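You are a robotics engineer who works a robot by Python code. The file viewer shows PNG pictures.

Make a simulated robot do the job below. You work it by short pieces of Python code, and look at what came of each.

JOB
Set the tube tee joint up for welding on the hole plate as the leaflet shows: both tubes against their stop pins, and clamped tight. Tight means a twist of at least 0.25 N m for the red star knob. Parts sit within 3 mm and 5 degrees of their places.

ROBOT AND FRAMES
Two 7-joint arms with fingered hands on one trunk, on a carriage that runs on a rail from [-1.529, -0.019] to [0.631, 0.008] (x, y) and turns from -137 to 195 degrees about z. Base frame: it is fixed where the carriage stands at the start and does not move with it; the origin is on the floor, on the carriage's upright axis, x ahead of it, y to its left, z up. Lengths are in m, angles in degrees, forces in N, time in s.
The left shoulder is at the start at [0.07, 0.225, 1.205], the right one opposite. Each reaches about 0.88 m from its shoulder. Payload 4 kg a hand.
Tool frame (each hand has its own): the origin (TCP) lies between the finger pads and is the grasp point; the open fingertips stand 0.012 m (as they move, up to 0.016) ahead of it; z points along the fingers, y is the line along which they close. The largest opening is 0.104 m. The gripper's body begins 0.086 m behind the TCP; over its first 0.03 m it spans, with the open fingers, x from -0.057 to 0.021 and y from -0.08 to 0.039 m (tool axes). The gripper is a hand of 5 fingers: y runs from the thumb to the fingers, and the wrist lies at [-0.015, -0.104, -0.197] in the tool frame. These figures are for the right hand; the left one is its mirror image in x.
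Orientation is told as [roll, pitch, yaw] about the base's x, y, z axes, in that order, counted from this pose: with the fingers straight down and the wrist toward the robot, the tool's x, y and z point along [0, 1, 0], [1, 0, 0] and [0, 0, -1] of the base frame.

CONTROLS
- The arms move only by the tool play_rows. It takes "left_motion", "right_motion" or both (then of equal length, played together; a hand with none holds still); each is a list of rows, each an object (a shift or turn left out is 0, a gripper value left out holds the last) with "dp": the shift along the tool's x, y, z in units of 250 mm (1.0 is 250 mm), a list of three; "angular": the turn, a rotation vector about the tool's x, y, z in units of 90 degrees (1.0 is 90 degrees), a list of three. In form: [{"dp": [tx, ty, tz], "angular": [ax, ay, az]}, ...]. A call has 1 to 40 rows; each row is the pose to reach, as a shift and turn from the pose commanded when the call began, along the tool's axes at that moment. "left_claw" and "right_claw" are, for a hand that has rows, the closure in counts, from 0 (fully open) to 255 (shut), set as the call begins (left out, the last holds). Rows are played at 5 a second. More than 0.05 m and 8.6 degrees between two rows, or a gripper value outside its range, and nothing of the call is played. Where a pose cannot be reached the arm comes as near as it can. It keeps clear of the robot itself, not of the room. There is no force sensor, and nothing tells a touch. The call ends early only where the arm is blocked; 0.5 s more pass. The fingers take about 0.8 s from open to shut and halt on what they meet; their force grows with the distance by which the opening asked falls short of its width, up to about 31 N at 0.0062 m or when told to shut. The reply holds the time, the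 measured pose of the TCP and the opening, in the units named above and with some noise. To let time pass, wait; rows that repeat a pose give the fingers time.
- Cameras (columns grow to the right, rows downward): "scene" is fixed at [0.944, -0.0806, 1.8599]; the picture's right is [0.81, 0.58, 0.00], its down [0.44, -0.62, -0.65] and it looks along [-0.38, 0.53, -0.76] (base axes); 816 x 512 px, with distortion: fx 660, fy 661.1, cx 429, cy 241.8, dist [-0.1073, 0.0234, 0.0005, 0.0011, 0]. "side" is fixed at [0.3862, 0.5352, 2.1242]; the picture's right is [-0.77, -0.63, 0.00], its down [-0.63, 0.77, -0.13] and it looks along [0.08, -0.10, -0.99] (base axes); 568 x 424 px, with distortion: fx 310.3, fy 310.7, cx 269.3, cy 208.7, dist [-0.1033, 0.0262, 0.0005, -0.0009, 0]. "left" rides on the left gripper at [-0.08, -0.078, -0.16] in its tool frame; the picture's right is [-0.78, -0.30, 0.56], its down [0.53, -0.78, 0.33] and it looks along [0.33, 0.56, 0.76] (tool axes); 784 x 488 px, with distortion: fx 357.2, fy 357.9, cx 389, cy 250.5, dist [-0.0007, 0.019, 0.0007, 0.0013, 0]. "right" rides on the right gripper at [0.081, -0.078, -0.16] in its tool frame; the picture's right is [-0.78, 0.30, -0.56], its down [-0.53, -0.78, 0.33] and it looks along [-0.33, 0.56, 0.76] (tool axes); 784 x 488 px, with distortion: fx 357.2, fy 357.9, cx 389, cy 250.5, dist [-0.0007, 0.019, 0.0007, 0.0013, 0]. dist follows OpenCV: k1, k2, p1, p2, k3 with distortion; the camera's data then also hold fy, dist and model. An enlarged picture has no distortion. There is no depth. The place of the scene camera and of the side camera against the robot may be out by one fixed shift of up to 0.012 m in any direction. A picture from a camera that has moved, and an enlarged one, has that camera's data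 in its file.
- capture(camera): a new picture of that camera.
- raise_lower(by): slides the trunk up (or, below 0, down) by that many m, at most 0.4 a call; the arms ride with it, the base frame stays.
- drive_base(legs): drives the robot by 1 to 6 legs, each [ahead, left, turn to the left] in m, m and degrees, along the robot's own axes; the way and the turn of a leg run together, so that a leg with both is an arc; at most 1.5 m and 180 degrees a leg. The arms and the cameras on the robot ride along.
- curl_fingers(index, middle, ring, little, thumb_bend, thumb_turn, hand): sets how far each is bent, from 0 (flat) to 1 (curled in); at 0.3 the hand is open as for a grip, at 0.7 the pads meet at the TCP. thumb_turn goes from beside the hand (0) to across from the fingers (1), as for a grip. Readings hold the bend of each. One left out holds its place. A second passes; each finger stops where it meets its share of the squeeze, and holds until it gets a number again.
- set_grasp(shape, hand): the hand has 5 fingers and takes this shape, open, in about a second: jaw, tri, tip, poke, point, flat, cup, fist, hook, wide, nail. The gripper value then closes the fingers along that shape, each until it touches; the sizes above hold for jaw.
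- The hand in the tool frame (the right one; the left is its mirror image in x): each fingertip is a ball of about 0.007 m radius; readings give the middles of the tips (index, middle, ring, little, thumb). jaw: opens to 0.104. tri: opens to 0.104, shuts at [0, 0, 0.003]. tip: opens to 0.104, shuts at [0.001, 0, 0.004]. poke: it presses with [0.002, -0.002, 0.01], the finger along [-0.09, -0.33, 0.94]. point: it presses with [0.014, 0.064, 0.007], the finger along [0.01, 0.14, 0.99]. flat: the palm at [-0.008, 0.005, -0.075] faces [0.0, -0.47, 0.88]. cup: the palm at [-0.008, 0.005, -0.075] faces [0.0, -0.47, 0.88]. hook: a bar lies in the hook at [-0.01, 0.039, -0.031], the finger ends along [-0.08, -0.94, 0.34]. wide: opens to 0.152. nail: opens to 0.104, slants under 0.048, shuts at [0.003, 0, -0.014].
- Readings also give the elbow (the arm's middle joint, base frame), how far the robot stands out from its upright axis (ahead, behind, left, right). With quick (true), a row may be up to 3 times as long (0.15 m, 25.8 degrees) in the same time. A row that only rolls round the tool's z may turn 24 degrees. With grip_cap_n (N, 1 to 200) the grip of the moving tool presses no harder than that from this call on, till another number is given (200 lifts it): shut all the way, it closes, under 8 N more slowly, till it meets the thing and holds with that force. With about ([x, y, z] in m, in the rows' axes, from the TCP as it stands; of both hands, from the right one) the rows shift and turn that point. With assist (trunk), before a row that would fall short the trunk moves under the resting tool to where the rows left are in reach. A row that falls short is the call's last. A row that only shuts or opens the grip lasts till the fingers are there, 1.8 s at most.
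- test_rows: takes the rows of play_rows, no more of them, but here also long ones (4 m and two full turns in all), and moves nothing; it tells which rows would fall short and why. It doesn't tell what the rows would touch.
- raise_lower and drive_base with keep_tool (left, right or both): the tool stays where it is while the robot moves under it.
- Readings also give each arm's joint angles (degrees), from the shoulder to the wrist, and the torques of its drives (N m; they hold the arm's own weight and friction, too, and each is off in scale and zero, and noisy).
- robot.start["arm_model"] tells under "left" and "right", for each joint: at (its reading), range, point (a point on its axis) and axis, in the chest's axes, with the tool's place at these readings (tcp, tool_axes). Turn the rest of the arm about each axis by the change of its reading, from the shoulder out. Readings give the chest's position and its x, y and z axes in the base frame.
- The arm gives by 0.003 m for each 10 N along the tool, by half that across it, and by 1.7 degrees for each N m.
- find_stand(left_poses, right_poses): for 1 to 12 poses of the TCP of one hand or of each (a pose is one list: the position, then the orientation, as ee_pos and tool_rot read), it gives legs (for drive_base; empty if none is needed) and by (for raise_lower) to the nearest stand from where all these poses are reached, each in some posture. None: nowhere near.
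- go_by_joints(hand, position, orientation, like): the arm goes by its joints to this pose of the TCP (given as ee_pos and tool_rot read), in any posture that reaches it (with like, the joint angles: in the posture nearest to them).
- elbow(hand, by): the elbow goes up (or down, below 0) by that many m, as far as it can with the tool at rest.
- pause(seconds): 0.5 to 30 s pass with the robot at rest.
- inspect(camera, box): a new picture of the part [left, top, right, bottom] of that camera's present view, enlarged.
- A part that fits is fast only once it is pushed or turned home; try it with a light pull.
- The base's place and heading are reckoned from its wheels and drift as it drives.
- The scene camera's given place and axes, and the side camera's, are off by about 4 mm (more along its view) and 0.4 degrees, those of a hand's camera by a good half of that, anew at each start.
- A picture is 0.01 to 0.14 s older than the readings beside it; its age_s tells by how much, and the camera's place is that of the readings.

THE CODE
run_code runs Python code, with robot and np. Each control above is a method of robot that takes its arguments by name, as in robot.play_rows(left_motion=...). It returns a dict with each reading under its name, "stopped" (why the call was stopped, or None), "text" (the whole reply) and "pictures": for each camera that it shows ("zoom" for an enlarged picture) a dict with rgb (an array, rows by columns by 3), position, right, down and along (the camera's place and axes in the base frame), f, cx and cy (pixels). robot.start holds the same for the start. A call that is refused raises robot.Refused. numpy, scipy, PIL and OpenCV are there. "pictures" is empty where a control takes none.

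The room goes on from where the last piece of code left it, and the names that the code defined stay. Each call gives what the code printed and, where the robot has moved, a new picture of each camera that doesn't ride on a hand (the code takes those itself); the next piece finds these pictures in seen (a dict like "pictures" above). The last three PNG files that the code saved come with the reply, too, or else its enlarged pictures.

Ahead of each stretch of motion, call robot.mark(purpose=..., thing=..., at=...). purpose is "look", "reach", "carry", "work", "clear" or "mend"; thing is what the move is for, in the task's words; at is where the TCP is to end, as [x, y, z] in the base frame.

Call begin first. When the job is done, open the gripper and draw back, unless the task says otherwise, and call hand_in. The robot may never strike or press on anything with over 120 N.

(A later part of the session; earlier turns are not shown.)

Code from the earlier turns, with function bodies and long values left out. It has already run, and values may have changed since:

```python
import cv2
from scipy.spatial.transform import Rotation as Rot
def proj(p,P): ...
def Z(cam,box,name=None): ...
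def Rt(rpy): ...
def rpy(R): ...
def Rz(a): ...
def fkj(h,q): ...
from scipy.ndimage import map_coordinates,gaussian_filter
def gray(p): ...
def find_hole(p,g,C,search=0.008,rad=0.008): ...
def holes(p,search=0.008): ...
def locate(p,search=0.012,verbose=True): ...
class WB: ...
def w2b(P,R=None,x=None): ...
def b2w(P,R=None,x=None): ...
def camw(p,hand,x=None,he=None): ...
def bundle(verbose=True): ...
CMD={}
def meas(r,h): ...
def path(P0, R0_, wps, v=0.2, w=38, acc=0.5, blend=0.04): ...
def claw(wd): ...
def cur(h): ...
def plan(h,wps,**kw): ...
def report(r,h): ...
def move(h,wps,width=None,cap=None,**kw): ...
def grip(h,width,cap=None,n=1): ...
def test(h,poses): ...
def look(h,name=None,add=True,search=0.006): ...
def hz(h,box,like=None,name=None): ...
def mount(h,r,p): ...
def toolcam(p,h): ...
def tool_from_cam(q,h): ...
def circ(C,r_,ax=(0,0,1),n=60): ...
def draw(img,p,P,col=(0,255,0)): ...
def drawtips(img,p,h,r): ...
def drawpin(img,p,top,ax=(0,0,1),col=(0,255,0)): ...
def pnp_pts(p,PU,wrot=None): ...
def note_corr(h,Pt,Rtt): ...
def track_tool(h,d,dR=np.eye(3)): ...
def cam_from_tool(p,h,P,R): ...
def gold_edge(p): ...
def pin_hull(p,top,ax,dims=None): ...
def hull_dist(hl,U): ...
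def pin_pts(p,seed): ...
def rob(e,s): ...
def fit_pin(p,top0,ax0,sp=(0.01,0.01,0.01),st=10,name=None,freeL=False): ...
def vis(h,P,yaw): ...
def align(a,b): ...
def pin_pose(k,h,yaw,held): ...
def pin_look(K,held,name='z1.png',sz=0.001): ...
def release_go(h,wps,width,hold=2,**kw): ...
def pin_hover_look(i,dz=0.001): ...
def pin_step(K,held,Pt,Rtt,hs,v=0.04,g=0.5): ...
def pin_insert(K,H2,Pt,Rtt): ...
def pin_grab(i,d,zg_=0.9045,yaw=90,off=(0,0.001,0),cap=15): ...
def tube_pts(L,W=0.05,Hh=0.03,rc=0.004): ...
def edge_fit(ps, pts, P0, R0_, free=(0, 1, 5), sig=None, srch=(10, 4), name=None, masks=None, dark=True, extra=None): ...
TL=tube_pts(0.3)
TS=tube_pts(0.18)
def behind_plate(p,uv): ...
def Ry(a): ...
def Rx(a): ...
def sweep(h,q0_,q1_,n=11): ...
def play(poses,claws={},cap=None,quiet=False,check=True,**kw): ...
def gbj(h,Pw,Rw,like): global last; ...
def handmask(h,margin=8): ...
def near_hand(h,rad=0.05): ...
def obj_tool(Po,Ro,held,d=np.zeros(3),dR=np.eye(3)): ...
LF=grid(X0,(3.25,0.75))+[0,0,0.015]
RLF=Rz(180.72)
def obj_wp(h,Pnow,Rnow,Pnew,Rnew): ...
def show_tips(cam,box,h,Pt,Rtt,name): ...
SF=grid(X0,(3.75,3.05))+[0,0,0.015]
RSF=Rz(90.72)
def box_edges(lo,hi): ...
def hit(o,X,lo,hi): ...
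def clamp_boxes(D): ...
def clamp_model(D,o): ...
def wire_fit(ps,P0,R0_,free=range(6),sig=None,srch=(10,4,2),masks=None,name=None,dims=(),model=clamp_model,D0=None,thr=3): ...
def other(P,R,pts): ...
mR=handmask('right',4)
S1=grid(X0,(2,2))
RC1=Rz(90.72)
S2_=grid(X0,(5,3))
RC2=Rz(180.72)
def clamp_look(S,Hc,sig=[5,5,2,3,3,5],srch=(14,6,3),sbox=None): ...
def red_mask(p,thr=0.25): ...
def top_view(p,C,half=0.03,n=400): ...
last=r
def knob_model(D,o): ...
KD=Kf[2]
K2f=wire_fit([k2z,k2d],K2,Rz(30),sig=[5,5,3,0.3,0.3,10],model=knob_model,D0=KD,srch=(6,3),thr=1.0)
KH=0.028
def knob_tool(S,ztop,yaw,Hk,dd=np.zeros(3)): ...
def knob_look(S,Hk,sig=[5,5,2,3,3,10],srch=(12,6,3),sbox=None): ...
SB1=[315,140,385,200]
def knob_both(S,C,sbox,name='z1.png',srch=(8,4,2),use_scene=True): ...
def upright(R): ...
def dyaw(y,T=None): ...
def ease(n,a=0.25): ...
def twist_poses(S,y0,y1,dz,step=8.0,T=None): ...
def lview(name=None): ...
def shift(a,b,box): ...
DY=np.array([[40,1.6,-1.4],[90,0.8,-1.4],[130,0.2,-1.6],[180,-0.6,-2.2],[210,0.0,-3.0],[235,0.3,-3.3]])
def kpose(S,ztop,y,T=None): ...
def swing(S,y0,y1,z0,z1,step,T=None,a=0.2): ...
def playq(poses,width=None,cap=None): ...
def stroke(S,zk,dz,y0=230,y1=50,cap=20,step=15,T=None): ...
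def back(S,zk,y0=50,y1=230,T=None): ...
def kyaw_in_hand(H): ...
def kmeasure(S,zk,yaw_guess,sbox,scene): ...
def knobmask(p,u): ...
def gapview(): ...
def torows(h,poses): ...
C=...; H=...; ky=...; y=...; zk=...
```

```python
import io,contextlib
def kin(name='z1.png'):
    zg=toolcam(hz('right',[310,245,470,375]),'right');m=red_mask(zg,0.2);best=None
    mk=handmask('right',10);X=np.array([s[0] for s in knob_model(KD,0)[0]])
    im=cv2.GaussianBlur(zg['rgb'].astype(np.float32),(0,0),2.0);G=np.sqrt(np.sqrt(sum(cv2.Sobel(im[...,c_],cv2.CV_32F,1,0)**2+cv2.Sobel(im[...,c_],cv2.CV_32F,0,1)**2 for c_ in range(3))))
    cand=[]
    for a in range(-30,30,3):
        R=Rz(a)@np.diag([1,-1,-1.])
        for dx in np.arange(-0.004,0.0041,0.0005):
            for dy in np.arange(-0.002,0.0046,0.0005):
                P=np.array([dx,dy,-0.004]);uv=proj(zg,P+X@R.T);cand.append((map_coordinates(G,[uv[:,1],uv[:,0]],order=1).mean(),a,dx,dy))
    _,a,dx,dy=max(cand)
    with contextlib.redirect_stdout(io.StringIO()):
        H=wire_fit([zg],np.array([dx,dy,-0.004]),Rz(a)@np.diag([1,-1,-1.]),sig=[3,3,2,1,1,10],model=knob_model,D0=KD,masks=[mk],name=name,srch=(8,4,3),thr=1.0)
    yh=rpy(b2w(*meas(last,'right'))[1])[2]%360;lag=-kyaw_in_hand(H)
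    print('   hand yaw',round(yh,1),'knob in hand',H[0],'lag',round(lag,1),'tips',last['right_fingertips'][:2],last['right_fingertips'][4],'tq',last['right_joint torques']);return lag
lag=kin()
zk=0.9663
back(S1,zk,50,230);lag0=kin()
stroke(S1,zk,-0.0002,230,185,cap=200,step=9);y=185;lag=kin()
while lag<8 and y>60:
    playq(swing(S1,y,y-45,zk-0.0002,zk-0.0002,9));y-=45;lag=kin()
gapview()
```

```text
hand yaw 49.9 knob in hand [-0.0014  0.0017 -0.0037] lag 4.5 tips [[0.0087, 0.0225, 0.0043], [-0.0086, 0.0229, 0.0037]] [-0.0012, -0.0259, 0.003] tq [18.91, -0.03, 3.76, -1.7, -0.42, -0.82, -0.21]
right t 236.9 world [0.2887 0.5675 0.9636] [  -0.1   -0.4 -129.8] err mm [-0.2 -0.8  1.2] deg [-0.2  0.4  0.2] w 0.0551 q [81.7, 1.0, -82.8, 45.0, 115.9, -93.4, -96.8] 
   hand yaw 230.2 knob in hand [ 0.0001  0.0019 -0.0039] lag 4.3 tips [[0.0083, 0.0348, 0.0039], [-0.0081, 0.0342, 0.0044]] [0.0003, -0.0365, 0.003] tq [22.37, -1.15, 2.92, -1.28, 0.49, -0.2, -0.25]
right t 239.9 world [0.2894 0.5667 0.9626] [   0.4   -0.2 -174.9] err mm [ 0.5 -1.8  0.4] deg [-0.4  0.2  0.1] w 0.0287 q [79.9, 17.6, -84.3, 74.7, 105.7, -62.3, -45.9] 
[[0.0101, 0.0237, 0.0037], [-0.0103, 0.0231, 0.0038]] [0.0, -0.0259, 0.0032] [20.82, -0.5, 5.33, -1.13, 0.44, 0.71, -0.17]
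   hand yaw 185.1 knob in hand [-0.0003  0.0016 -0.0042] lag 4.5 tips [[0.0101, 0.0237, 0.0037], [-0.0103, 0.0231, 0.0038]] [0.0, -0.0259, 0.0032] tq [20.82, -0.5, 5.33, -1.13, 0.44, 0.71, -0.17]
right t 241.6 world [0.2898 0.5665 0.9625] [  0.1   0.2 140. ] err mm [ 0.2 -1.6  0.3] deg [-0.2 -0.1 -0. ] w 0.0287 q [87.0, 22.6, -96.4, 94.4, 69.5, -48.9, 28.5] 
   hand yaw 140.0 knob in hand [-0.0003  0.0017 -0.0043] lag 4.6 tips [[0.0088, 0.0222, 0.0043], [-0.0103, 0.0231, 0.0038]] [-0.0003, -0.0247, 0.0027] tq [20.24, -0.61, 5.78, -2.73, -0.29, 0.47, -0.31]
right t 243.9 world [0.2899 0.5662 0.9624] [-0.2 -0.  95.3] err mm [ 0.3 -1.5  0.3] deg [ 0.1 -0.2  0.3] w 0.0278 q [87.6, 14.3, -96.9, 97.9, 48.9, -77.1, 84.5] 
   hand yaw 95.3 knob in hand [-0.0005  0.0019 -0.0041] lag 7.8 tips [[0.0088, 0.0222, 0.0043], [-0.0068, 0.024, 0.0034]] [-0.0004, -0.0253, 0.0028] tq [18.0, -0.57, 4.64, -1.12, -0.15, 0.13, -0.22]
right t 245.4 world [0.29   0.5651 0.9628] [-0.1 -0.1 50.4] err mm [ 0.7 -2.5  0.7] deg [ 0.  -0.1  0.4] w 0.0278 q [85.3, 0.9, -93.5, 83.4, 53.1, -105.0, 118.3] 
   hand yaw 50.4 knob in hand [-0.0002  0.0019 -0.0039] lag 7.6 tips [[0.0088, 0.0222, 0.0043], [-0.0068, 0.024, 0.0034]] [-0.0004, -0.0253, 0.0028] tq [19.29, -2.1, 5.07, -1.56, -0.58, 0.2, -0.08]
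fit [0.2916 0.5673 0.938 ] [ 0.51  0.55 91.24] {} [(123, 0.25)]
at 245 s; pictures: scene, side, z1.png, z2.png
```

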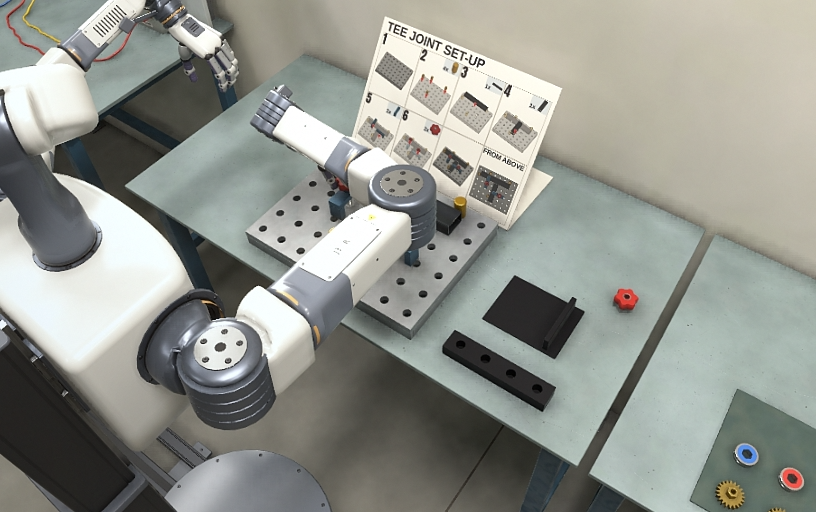

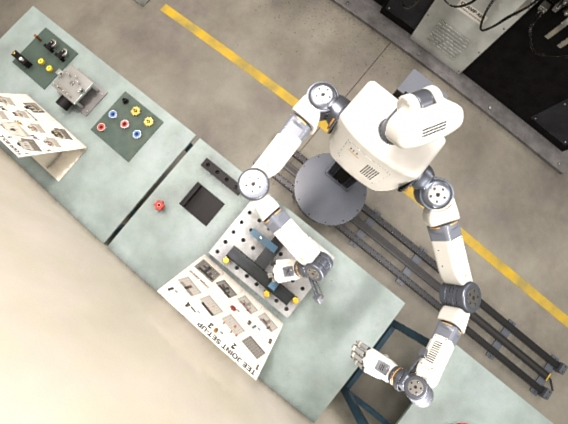

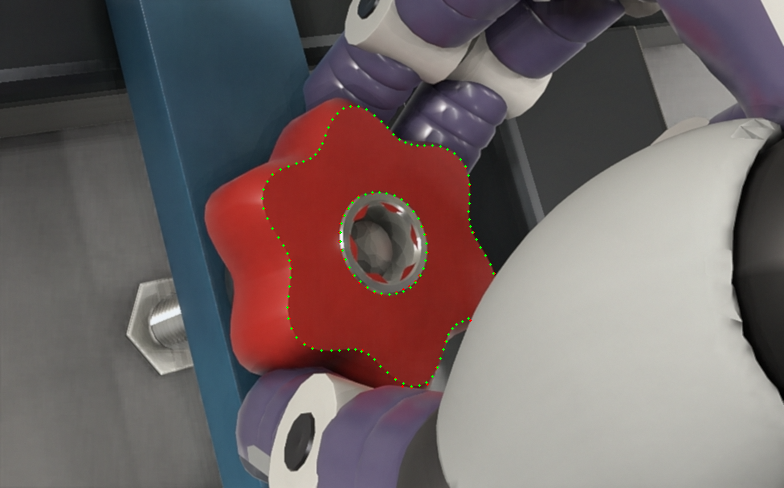

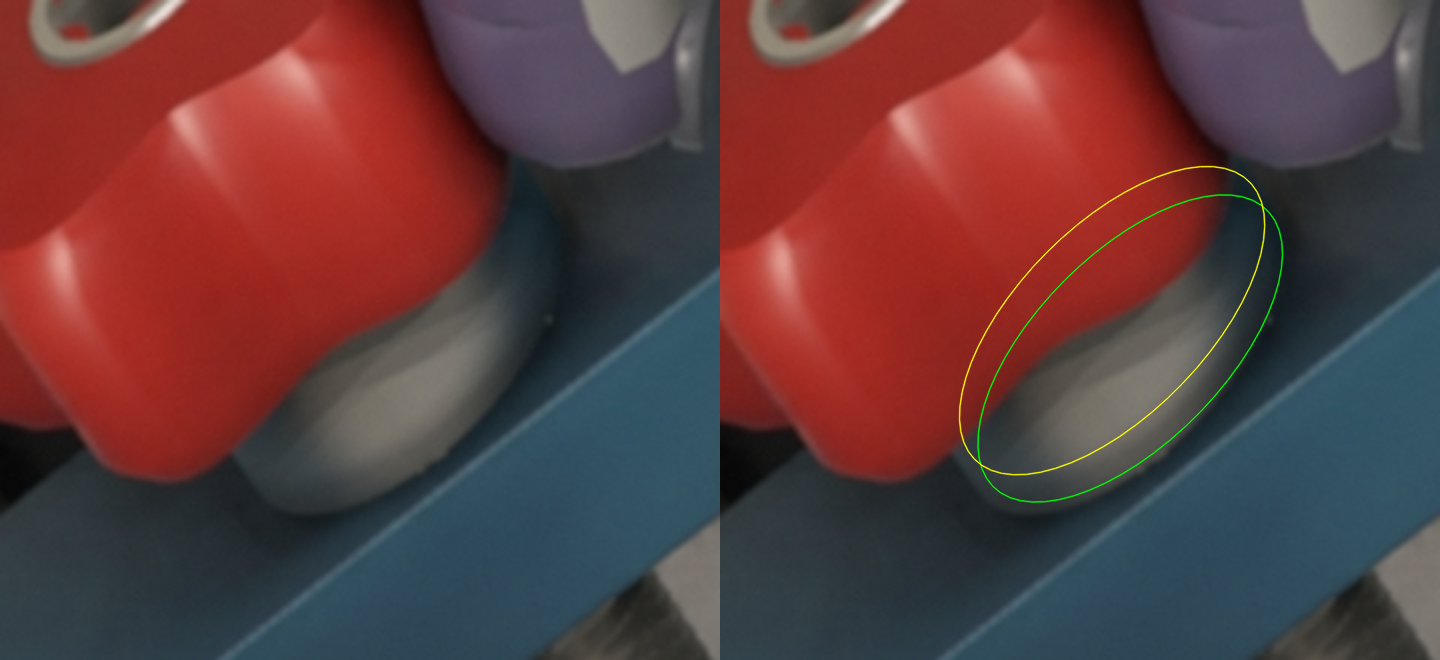

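```python
zk=0.9657
back(S1,zk,50,178);lag0=kin()
stroke(S1,zk,0,178,148,cap=200,step=8);y=148;lag=kin()
while lag<lag0+6 and y>70:
    playq(swing(S1,y,y-30,zk,zk,8));y-=30;lag=kin()
gapview()
```

```text
right t 248.8 world [0.288  0.5655 0.9619] [  0.1  -0.1 178.1] err mm [-0.9 -3.   0.1] deg [-0.1  0.1  0.1] w 0.0556 q [84.1, 19.6, -90.2, 79.1, 105.9, -55.1, -36.8] 
   hand yaw 178.1 knob in hand [-0.0019  0.0006 -0.0048] lag -0.1 tips [[0.0082, 0.0349, 0.0038], [-0.0077, 0.0351, 0.0038]] [0.0, -0.0356, 0.0041] tq [21.28, -0.65, 5.55, -1.92, 0.2, 0.48, -0.22]
right t 251.6 world [0.2879 0.566  0.962 ] [  0.2  -0.1 148.2] err mm [-1.6 -2.2  0.2] deg [-0.1  0.2  0.2] w 0.0295 q [90.4, 22.4, -99.8, 92.3, 80.5, -44.0, 15.2] 
[[0.0103, 0.0209, 0.0026], [-0.0075, 0.0231, 0.0038]] [-0.0019, -0.027, 0.0031] [21.82, 1.76, 6.24, -3.23, -0.65, 0.52, -0.22]
   hand yaw 148.2 knob in hand [-0.0019  0.0008 -0.0049] lag 6.8 tips [[0.0103, 0.0209, 0.0026], [-0.0075, 0.0231, 0.0038]] [-0.0019, -0.027, 0.0031] tq [21.82, 1.76, 6.24, -3.23, -0.65, 0.52, -0.22]
fit [0.2924 0.5667 0.9384] [ 0.44  0.62 91.  ] {} [(117, 0.41)]
at 252 s; pictures: scene, side, z1.png, z2.png
```

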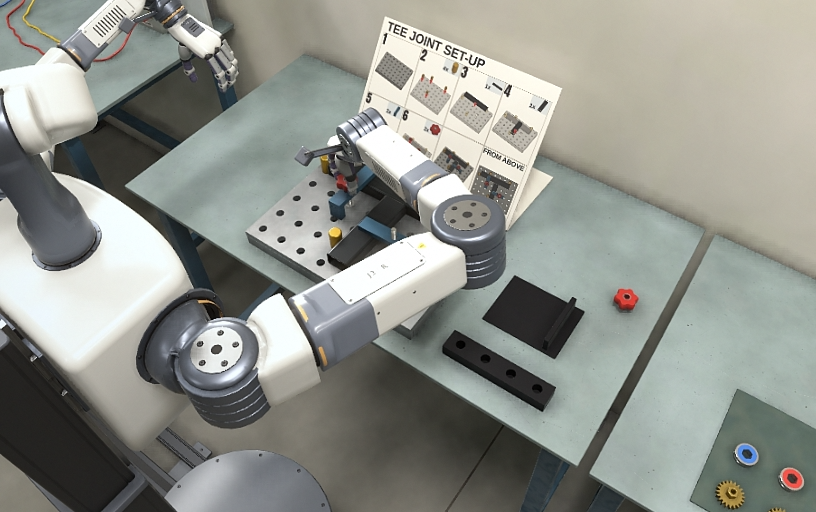

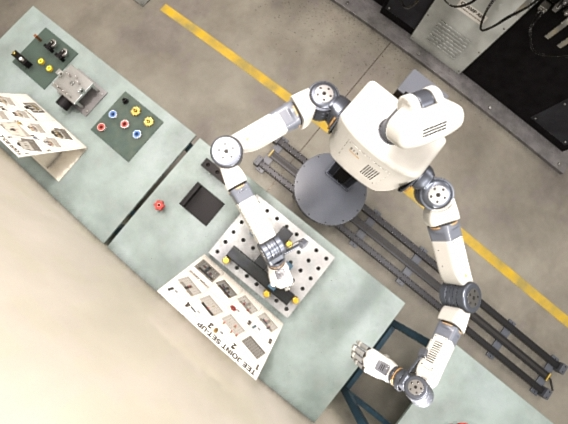

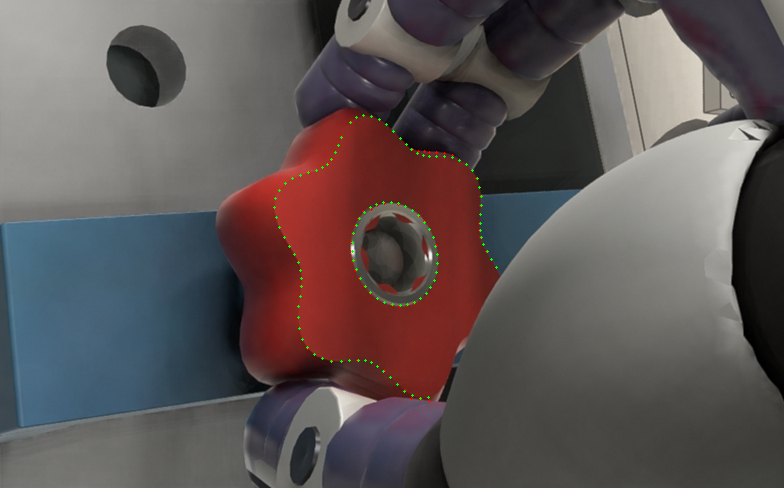

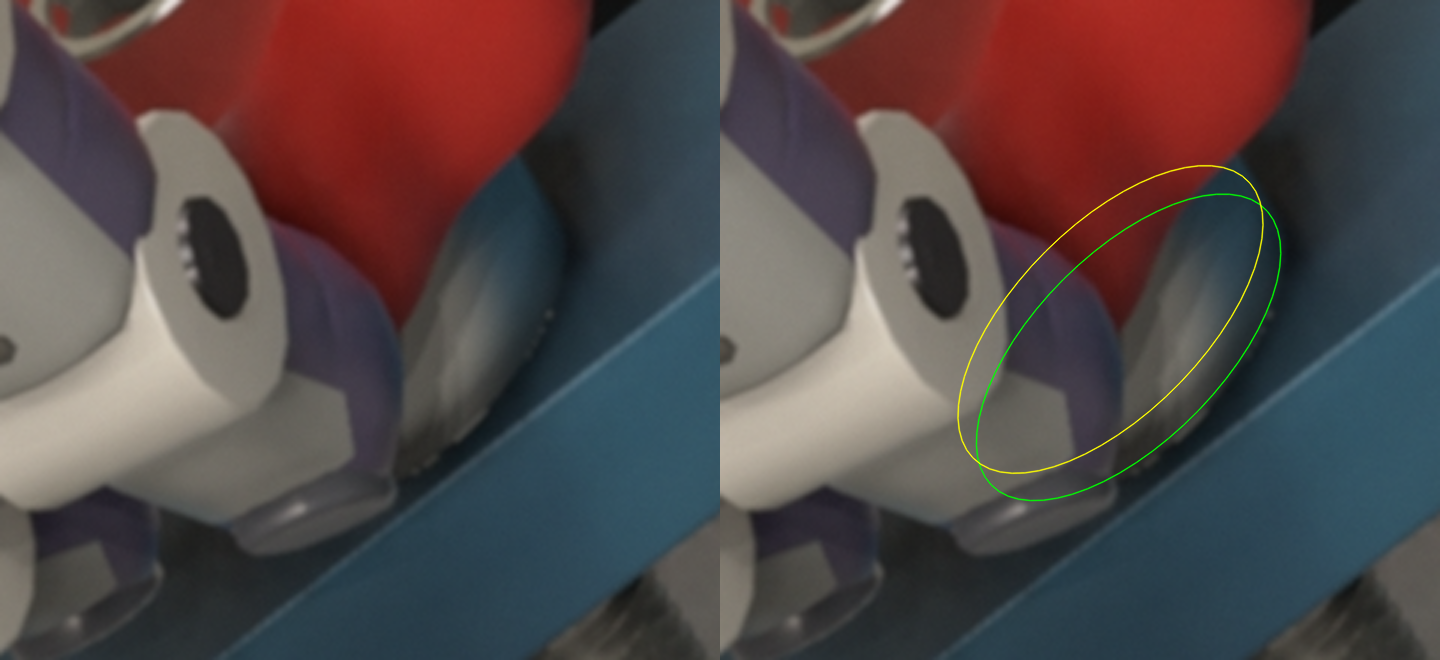

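```python
DY[2,1:]=[0.5,-0.9];DY[3,1:]=[-0.2,-1.2]
prev=lag
while y>70:
    playq(swing(S1,y,y-25,zk,zk,7));y-=25;lag=kin()
    if (lag-prev)%60>7 and (lag-prev)%60<45:break
    prev=lag
```

```text
right t 253.1 world [0.2875 0.5665 0.9611] [  0.3   0.1 123.3] err mm [-2.4 -2.  -0.7] deg [-0.2  0.2  0.3] w 0.0298 q [91.8, 20.3, -101.2, 98.0, 59.6, -54.3, 55.7] 
   hand yaw 123.3 knob in hand [-0.0017  0.0011 -0.005 ] lag 5.0 tips [[0.0095, 0.0223, 0.0039], [-0.01, 0.0224, 0.0044]] [-0.0011, -0.0254, 0.0029] tq [21.8, 1.89, 6.55, -3.89, -1.05, -0.19, -0.06]
right t 254.5 world [0.2881 0.5674 0.961 ] [ 0.1  0.1 98.8] err mm [-1.6 -0.4 -0.8] deg [-0.1  0.1  0.8] w 0.0297 q [90.4, 14.8, -100.6, 98.2, 51.1, -71.8, 83.4] 
   hand yaw 98.8 knob in hand [-0.0027  0.0016 -0.0046] lag 9.6 tips [[0.0092, 0.0225, 0.0037], [-0.0094, 0.0235, 0.0037]] [-0.0021, -0.0256, 0.0017] tq [20.52, 2.3, 5.07, -3.24, -0.6, -1.39, 0.0]
right t 255.8 world [0.2878 0.5675 0.9605] [ 0.1 -0.  74.5] err mm [-1.7 -0.  -1.2] deg [0.1 0.1 1.5] w 0.0298 q [88.9, 7.8, -99.2, 92.8, 51.5, -88.3, 103.6] 
   hand yaw 74.5 knob in hand [-0.0027  0.0015 -0.0046] lag 11.9 tips [[0.0092, 0.0225, 0.0037], [-0.0094, 0.0235, 0.0037]] [-0.0021, -0.0256, 0.0017] tq [20.21, 0.66, 4.61, -2.73, -0.13, -1.5, 0.2]
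right t 257.1 world [0.2882 0.5686 0.9613] [ 0.2 -0.1 49.5] err mm [-1.1  1.  -0.3] deg [0.2 0.1 1.5] w 0.0286 q [88.0, 0.3, -97.7, 82.7, 56.8, -101.9, 121.2] 
   hand yaw 49.5 knob in hand [-0.0033  0.0013 -0.0045] lag 18.8 tips [[0.0093, 0.0204, 0.0036], [-0.0079, 0.0233, 0.0041]] [-0.0057, -0.025, 0.0018] tq [19.08, 0.24, 5.36, -2.37, -0.05, -1.71, 0.38]
at 257 s; pictures: scene, side, z1.png
```

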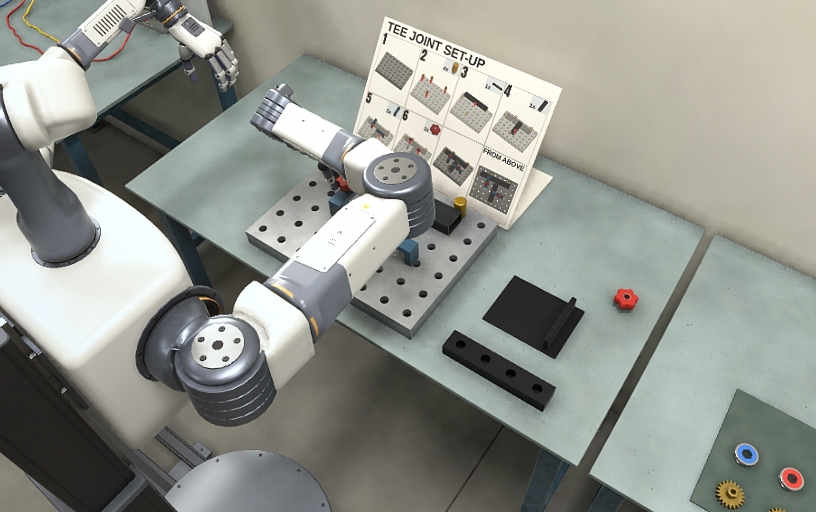

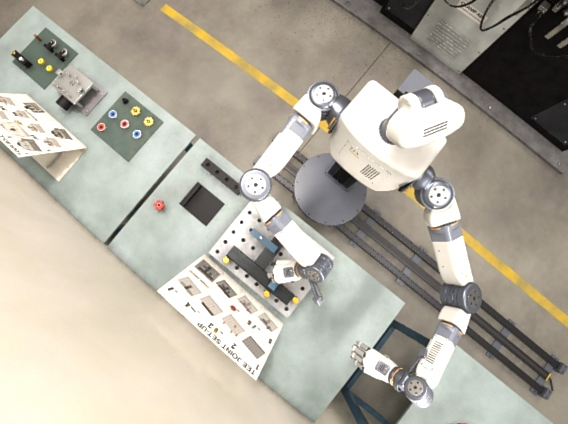

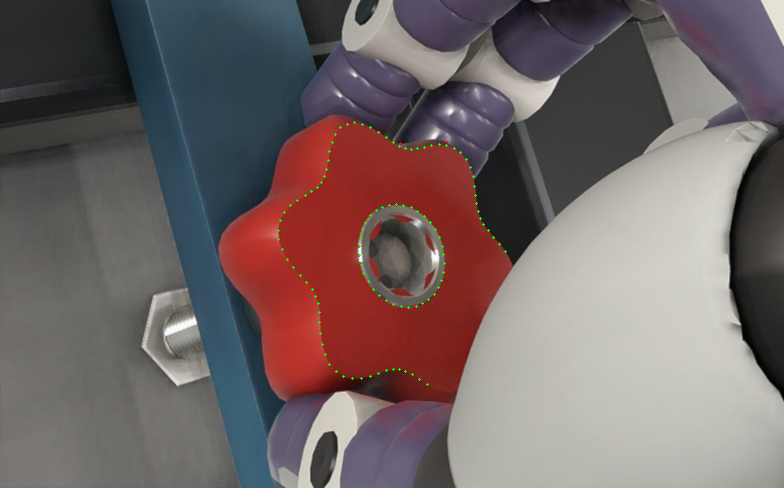

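```python
def wrench(q,dt,sig=[0.7,0.9,0.5,0.6,0.3,0.3,0.08]):
    J=fkj('right',np.array(q))[2];W=1/np.array(sig);A=J.T*W[:,None];Pr=np.diag([1/20]*3+[1/0.3,1/0.3,1/5.])
    Cv=np.linalg.inv(A.T@A+Pr.T@Pr);w=Cv@A.T@(np.array(dt)*W);return w,np.sqrt(np.diag(Cv))
base=np.mean([[19.83,-0.37,5.08,-3.54,-1.4,0.05,-0.04],[19.25,-0.93,5.05,-2.92,-1.05,0.35,-0.01],[18.69,-1.09,4.55,-2.76,-0.74,0.1,-0.2],[19.47,-1.25,5.03,-2.7,-1.15,0.24,-0.13],[19.5,-1.14,5.08,-3.27,-0.95,0.05,-0.14],[19.81,-0.11,4.96,-2.94,-0.79,-0.37,-0.16]],0)
print(wrench(last['right_joint angles'],np.array(last['right_joint torques'])-base))
print('check free',wrench(last['right_joint angles'],np.array([18.91,-0.03,3.76,-1.7,-0.42,-0.82,-0.21])-base)[0],wrench(last['right_joint angles'],np.array([19.29,-2.1,5.07,-1.56,-0.58,0.2,-0.08])-base)[0])
```

```text
(array([-7.1357, -3.7651,  3.8286,  0.0155, -0.0388, -0.9266]), array([1.541 , 1.4888, 1.2728, 0.2711, 0.2497, 0.1895]))
check free [-4.6081 -3.6558  0.2206  0.0217 -0.2008 -0.0191] [-3.2293  1.0802  0.5426  0.0138 -0.1414 -0.0465]
at 257 s; pictures: none, as the robot has not moved
```

```python
P0,Rc=cur('right');GK=np.array([*K2f[0][:2],0.8845]);dd=np.array([0.003,-0.004,0])
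robot.mark(purpose='reach',thing='red star knob',at=w2b(GK).tolist())
r=release_go('right',[(P0+[0,0,0.06],Rc,0.12),([0.40,0.59,1.03],53),(GK+dd+[-0.02,-0.005,0.12],61),(GK+dd+[0,0,0.042],61,0.12)],0.06,blend=0.05,hold=3)
q0,q=look('right','z2.png');P,R=cur('right');zg=cam_from_tool(hz('right',[290,260,430,390]),'right',P,R)
Km=wire_fit([zg],K2f[0]+dd,K2f[1],sig=[8,8,1,0.3,0.3,5],model=knob_model,D0=KD,masks=[mR],name='z3.png',srch=(20,8,3),thr=1.0);print('seen-true',Km[0]-K2f[0])
def check_all(name='z1.png',knobs=()):
    zs=Z('scene',[300,140,490,290]);zd=Z('side',[215,215,315,315])
    CF=[(S1+[0,0,0.042],RC1),(S2_+[0,0,0.042],RC2)];cp=np.array([[x,y,z_] for x in(-0.045,0.075) for y in(-0.014,0.014) for z_ in(0,-0.012)])
    hp=np.array([[x,y,z_] for x in(-0.045,-0.031) for y in(-0.014,0.014) for z_ in(0,-0.042)]);kp=np.r_[circ([0,0,0.028],0.022,n=12),circ([0,0,0.012],0.022,n=12)]
    def cl(p,u):return any(other(a,b,cp)(p,u) or other(a,b,hp)(p,u) or other(a,b,kp)(p,u) for a,b in CF)
    s=edge_fit([zs,zd],TS,SF,RSF,masks=[lambda p,u:other(LF,RLF,TL)(p,u) or cl(p,u)]*2,srch=(5,3),name=name);print('short rel mm',((s[0]-SF)*1e3).round(1))
    l=edge_fit([zs,zd],TL,LF,RLF,masks=[lambda p,u:other(SF,RSF,TS)(p,u) or cl(p,u)]*2,srch=(5,3));print('long rel mm',((l[0]-LF)*1e3).round(1))
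    for a,b in CF:
        c_=wire_fit([zs,zd],a,b,masks=[other(a,b,kp)]*2,srch=(5,2));print('clamp rel mm',((c_[0]-a)*1e3).round(1))
check_all()
```

```text
right t 263.4 world [0.8475 0.6835 0.9256] [ 0.1  0.1 60.8] err mm [-0.6 -0.3 -0.9] deg [-0.1  0.2 -0.2] w 0.0598 q [85.3, 55.8, -99.2, 64.0, 65.3, -49.0, 49.7] 
too few holes 0
fit [0.8486 0.6831 0.8879] [-0.22 -0.18 31.29] {} [(129, 0.18)]
seen-true [ 0.0035 -0.0047  0.0003]
fit [0.3759 0.5192 0.911 ] [ 0.    0.   90.67] [(57, np.float64(0.35)), (56, np.float64(0.19))]
short rel mm [-0.5  0.4  0. ]
fit [0.3497 0.6334 0.911 ] [   0.      0.   -179.27] [(76, np.float64(0.49)), (68, np.float64(0.35))]
long rel mm [-0.3 -0.1  0. ]
fit [0.2889 0.5697 0.9377] [ 0.41  0.41 91.35] {} [(134, 0.33), (116, 0.14)]
clamp rel mm [ 0.6 -0.5 -0.3]
fit [0.439  0.5233 0.9377] [  -0.11    0.21 -178.5 ] {} [(131, 0.33), (99, 0.09)]
clamp rel mm [ 0.1  1.2 -0.3]
at 263 s; pictures: scene, side, z2.png, z3.png, z1.png
```

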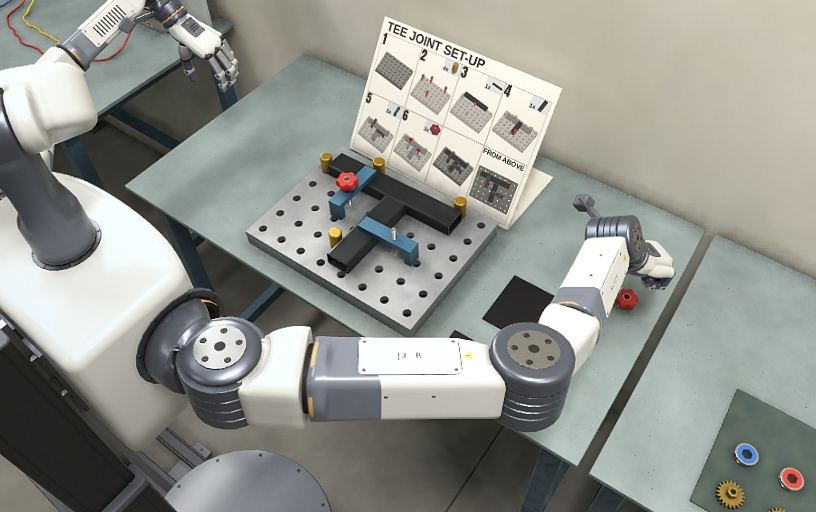

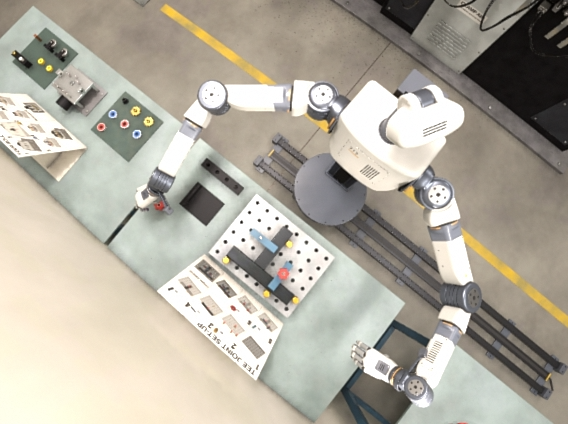

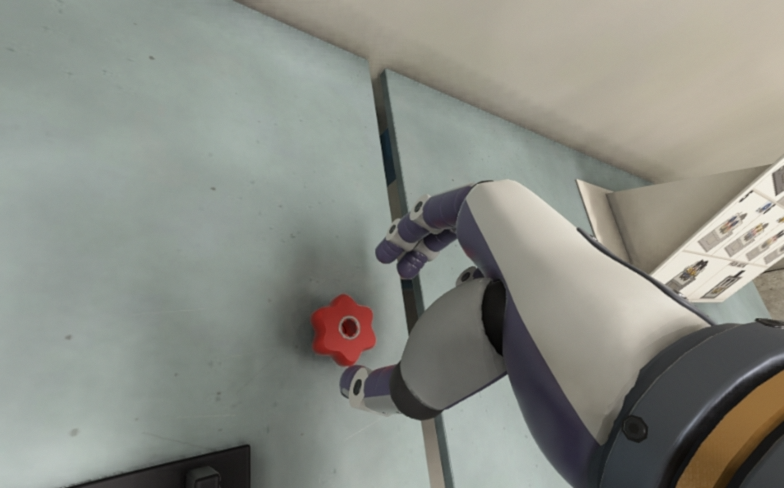

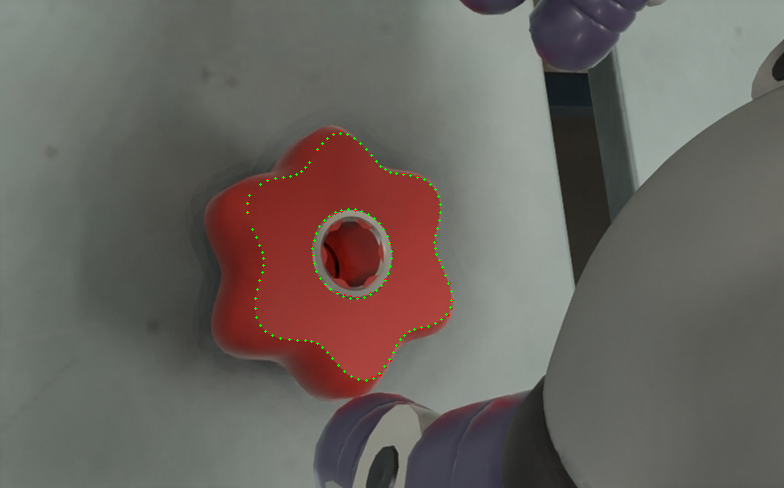

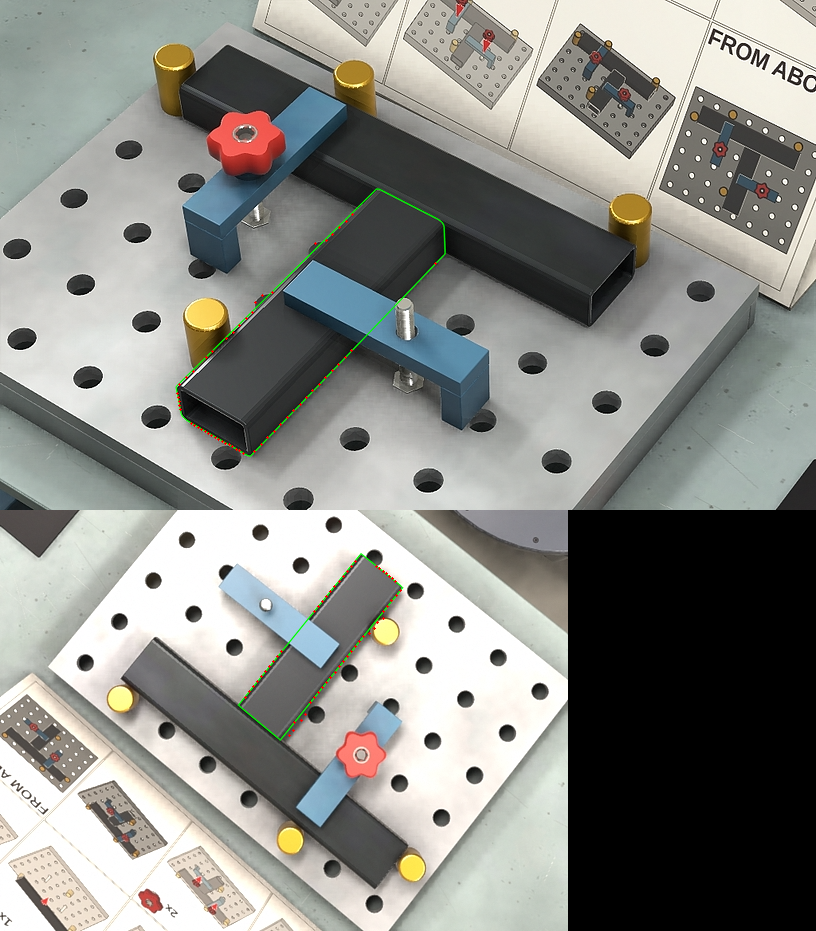

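```python
RK=Rt([0,0,61.3]);GK=Km[0]-RK@[0,0.0008,-0.004]
r=move('right',[(GK+[0,0,0.025],RK,0.08),(GK,RK,0.05)],blend=0.008,acc=0.3)
assert np.linalg.norm(meas(r,'right')[0]-CMD['right'][0])<0.004
r=grip('right',0.0,cap=15);print(r['right_fingertips'])
zg=hz('right',[310,245,470,375]);Pt,Rtt=cur('right')
Hk=wire_fit([toolcam(zg,'right')],np.array([0,0.001,-0.004]),Rtt.T@Km[1],sig=[5,5,1,2,2,10],model=knob_model,D0=KD,masks=[mR],name='z1.png',srch=(14,6,3),thr=1.0)
assert r['right_width']>0.03 and abs(Hk[1][2,2])>0.998 and np.hypot(*Hk[0][:2])<0.004
P,R=cur('right');dd=np.array([0.0,-0.003,0.0])
robot.mark(purpose='carry',thing='red star knob',at=w2b(S2_+[0,0,0.072]).tolist())
w=[(P+[0,0,0.04],R,0.1),(P+[-0.02,-0.01,0.135],Rt([0,0,75])),knob_tool(S2_+[0.17,0.07,0],1.035,160,Hk,dd),knob_tool(S2_+[0.015,0.005,0],1.03,225,Hk,dd),(*knob_tool(S2_,0.997,230,Hk,dd),0.08)]
r=move('right',w,v=0.19,acc=0.4,blend=0.04,w=42);print(r['right_fingertips'])
SB2=[360,190,430,250]
C,Hk=knob_look(S2_,Hk,sbox=SB2)
```

```text
right t 264.9 world [0.8478 0.6823 0.8845] [ 0.1  0.1 61.4] err mm [-0.4 -0.1  0.6] deg [-0.1  0.2  0.1] w 0.0598 q [80.0, 54.0, -99.3, 61.1, 63.8, -43.8, 51.2] 
right t 266.5 world [0.8479 0.6822 0.8841] [ 0.1  0.1 61.4] err mm [-0.3 -0.2  0.2] deg [-0.1  0.2  0.1] w 0.0349 q [80.0, 54.0, -99.3, 61.0, 63.8, -43.7, 51.2] 
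[[0.0087, 0.0221, 0.0038], [-0.0095, 0.0223, 0.0038], [-0.0249, -0.0066, -0.0574], [-0.0356, -0.0084, -0.0641], [-0.0006, -0.0283, 0.0032]]
fit [-0.0004  0.0001 -0.0032] [-179.98    0.21  120.7 ] {} [(126, 0.12)]
right t 272.1 world [0.4385 0.5183 0.9936] [   0.5    0.2 -129.7] err mm [-0.8 -0.7 -0.2] deg [-0.2 -0.3  0.3] w 0.0345 q [85.3, 29.5, -86.3, 77.1, 122.1, -92.7, -92.7] 
[[0.0087, 0.0221, 0.0038], [-0.0089, 0.0219, 0.0033], [-0.0253, -0.0037, -0.0663], [-0.0366, -0.004, -0.0712], [-0.0006, -0.0283, 0.0032]]
holes 9 rms px 0.1 r 0.00799 dpos [0.0017 0.0028 0.0024] drot [ 0.7  -0.24  0.06]
corr mm [-0.2 -4.7  0. ] deg [-0.49  0.41 -0.34]
fit [0.4387 0.5239 0.9969] [   0.67    1.11 -160.95] {} [(126, 0.16)]
in tool [-0.0007  0.0003 -0.0032] [-179.    -0.4  121.3] hub bottom - stud top mm [0.5 1.6 7.9]
at 272 s; pictures: scene, side, z2.png, z1.png, z3.png
```

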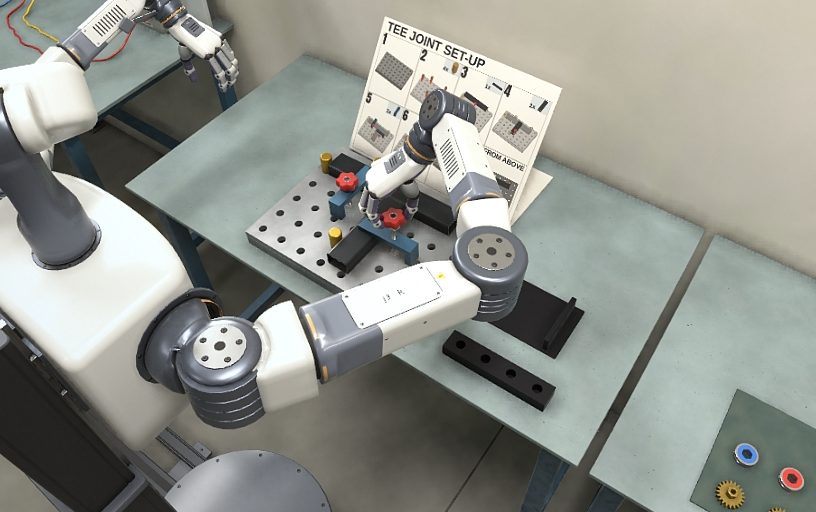

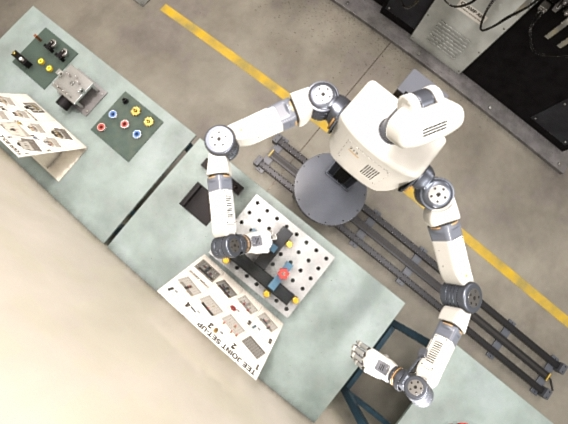

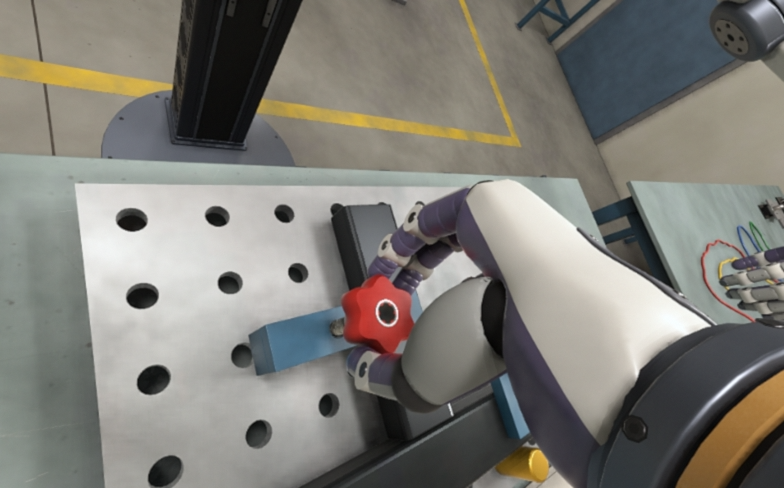

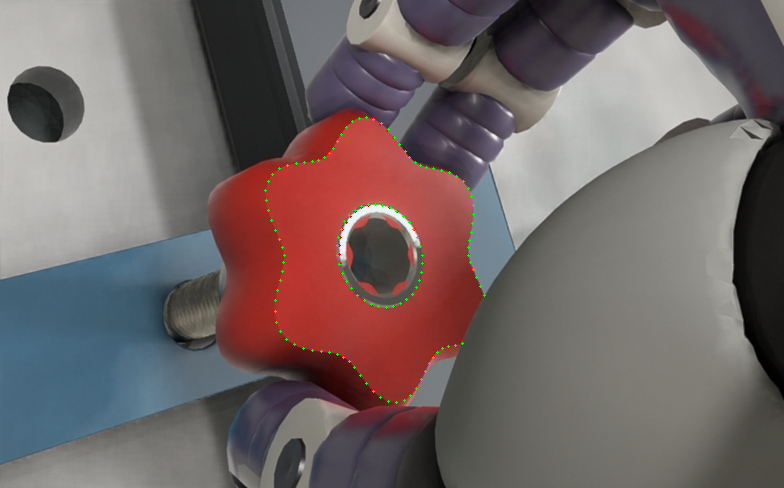

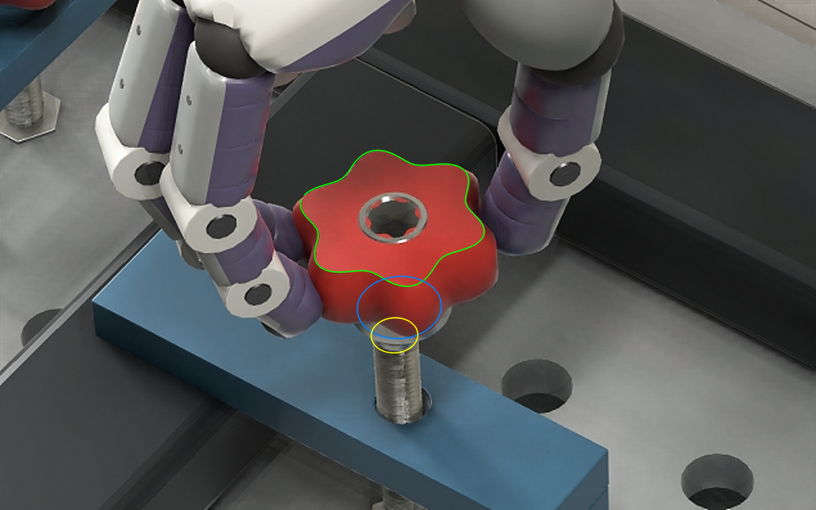

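```python
C,Hk=knob_both(S2_,C,SB2)
Ru=Rot.from_rotvec(Rot.from_matrix(align(C[1][:,2],[0,0,1])).as_rotvec()*0.7).as_matrix()@C[1]
w=[(*obj_wp('right',*C,S2_+[0,0,0.065+KH+0.003],Ru),0.02),(*obj_wp('right',*C,S2_+[0,0,0.065+KH-0.006],Ru),0.014)]
r=move('right',w,acc=0.2,blend=0.001);print(r['right_fingertips'],r['right_joint torques'])
C,Hk2=knob_both(S2_,(S2_+[0,0,0.065+KH-0.004],Ru),SB2,srch=(20,8,3))
P,R=cur('right');print('cmd knob centre - stud',(P+R@Hk2[0]-S2_),rpy(R))
```

```text
holes 9 rms px 0.1 r 0.00799 dpos [0.0017 0.0028 0.0024] drot [ 0.7  -0.25  0.06]
fit [0.4389 0.5239 0.9971] [   0.57    1.17 -160.97] {} [(125, 0.16), (132, 0.47)]
in tool [-0.0006  0.0002 -0.0033] hub bottom - stud top mm [0.6 1.6 8.1]
right t 273.6 world [0.4386 0.5165 0.9804] [  -0.5   -0.4 -129.8] err mm [-0.6 -0.8  0.7] deg [-0.2 -0.1  0.2] w 0.0344 q [83.6, 30.1, -86.0, 77.5, 121.5, -91.4, -93.9] 
[[0.0087, 0.0221, 0.0038], [-0.0092, 0.0229, 0.004], [-0.0253, -0.0037, -0.0663], [-0.0366, -0.004, -0.0712], [-0.0006, -0.0283, 0.0032]] [19.86, 0.36, 4.72, -2.15, 0.59, -0.11, -0.29]
holes 9 rms px 0.1 r 0.00799 dpos [0.0001 0.0029 0.0008] drot [ 0.72 -0.27  0.03]
fit [0.4387 0.5228 0.9834] [   0.94    1.36 -160.53] {} [(125, 0.36), (132, 0.49)]
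in tool [-0.0008  0.0003 -0.0033] hub bottom - stud top mm [ 0.6  0.4 -5.6]
cmd knob centre - stud [-0.0004 -0.0046  0.0871] [  -0.6767   -0.3057 -129.9991]
at 274 s; pictures: scene, side, z1.png
```

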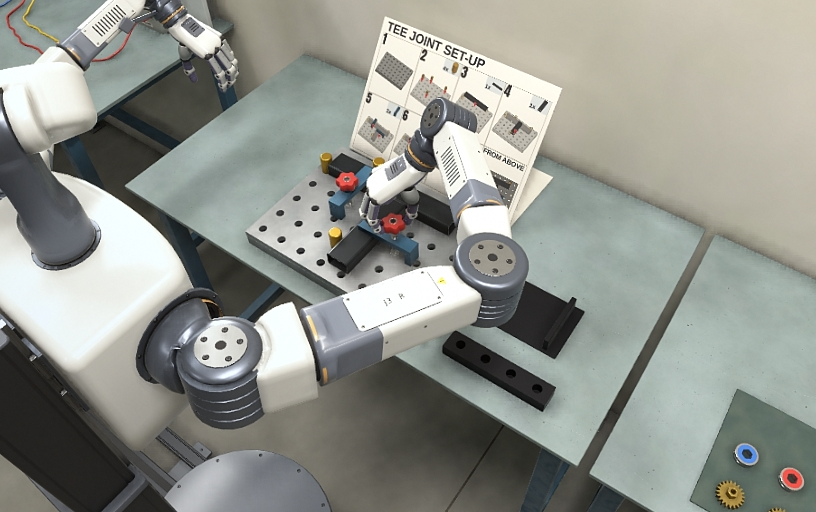

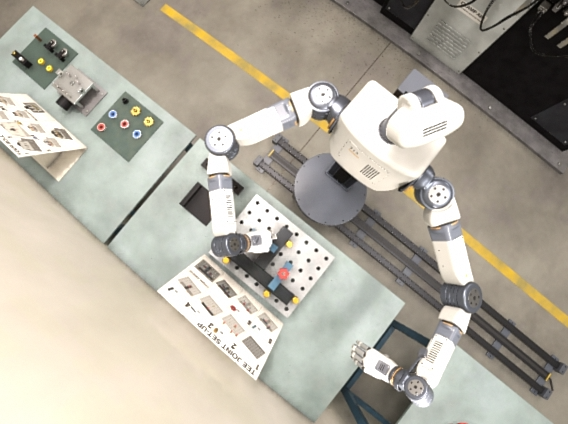

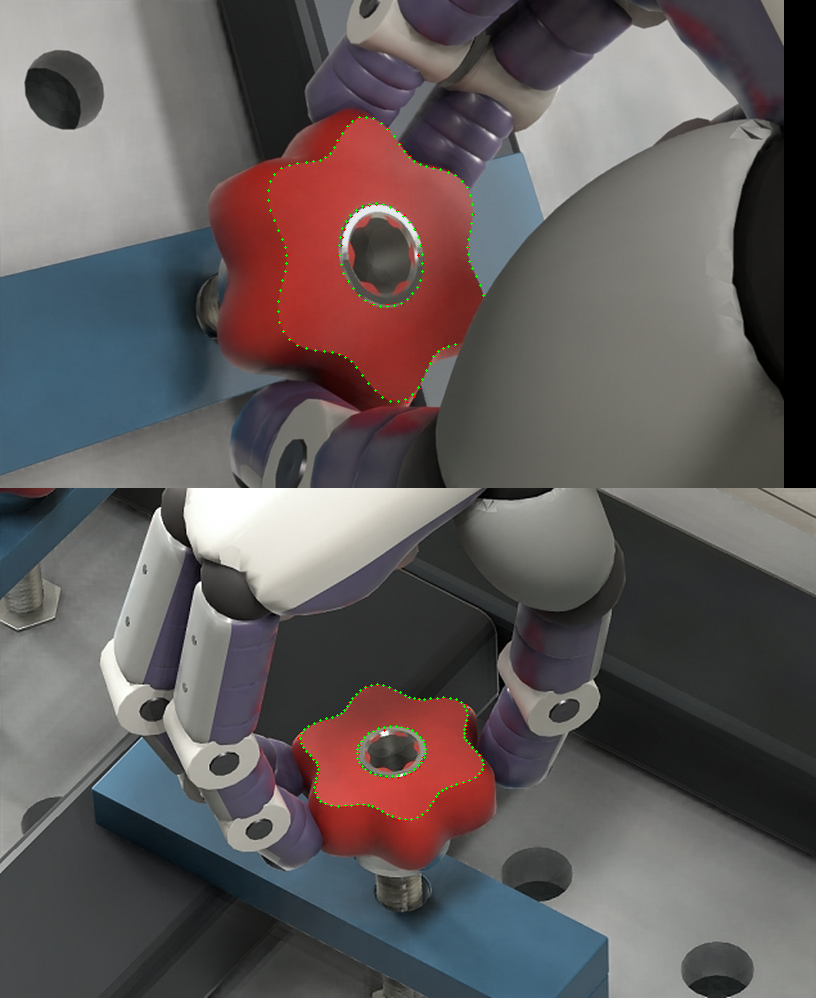

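```python
DY2=np.array([[40,2.2,-1.3],[90,1.8,-1.6],[130,0.7,-1.8],[180,-0.4,-2.6],[210,-0.3,-3.8],[235,-0.2,-4.6]])
KOFF=np.array([-0.0006,0.0003,-0.0033])
robot.mark(purpose='work',thing='red star knob',at=kpose(S2_,0.970,50,DY2)[0].tolist())
P0,R0_=CMD['right'];Pk,Rk=kpose(S2_,0.9831,230,DY2);eP=P0-Pk;eR=Rot.from_matrix(Rk.T@R0_).as_rotvec();print(eP,np.degrees(eR))
ps=[]
for z_ in(0.981,0.9785):ps.append((P0+[0,0,z_-0.9831],R0_))
for s in ease(20,0.2):
    z_=0.9785+(0.9698-0.9785)*min(1,s/0.55)-0.0004*s;P,R=kpose(S2_,z_,230-180*s,DY2);f=max(0,1-s*2);ps.append((P+eP*f,R@Rot.from_rotvec(eR*f).as_matrix()))
r=playq(ps);lag=kin()
q0,q=look('right','z2.png',add=False)
if q is not None:C,H=kmeasure(S2_,0.972,-40,SB2,False)
```

```text
[-0.0001 -0.0003 -0.0001] [-0.3057 -0.6767  0.0009]
right t 278.5 world [0.4405 0.5193 0.9683] [ 0.  -0.2 50.1] err mm [ 0.2 -1.7  2.2] deg [ 0.2 -0.1  0.1] w 0.0324 q [85.1, 27.7, -93.9, 112.6, 51.7, -106.4, 120.7] 
   hand yaw 50.1 knob in hand [-0.0008 -0.0003 -0.0033] lag 1.4 tips [[0.0088, 0.0227, 0.0038], [-0.0077, 0.0219, 0.0042]] [-0.0026, -0.0288, 0.0028] tq [17.58, -0.47, 4.31, -2.88, -1.2, 0.18, -0.13]
holes 7 rms px 0.28 r 0.0079 dpos [-0.0012  0.0022 -0.    ] drot [ 0.18  0.15 -0.12]
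   knob z 0.9709 xy off [ 0.3 -0. ] rot [  0.1   0.1 -38.5] in hand [-0.0008 -0.0003 -0.0033] -1.3
at 279 s; pictures: scene, side, z2.png, z1.png
```

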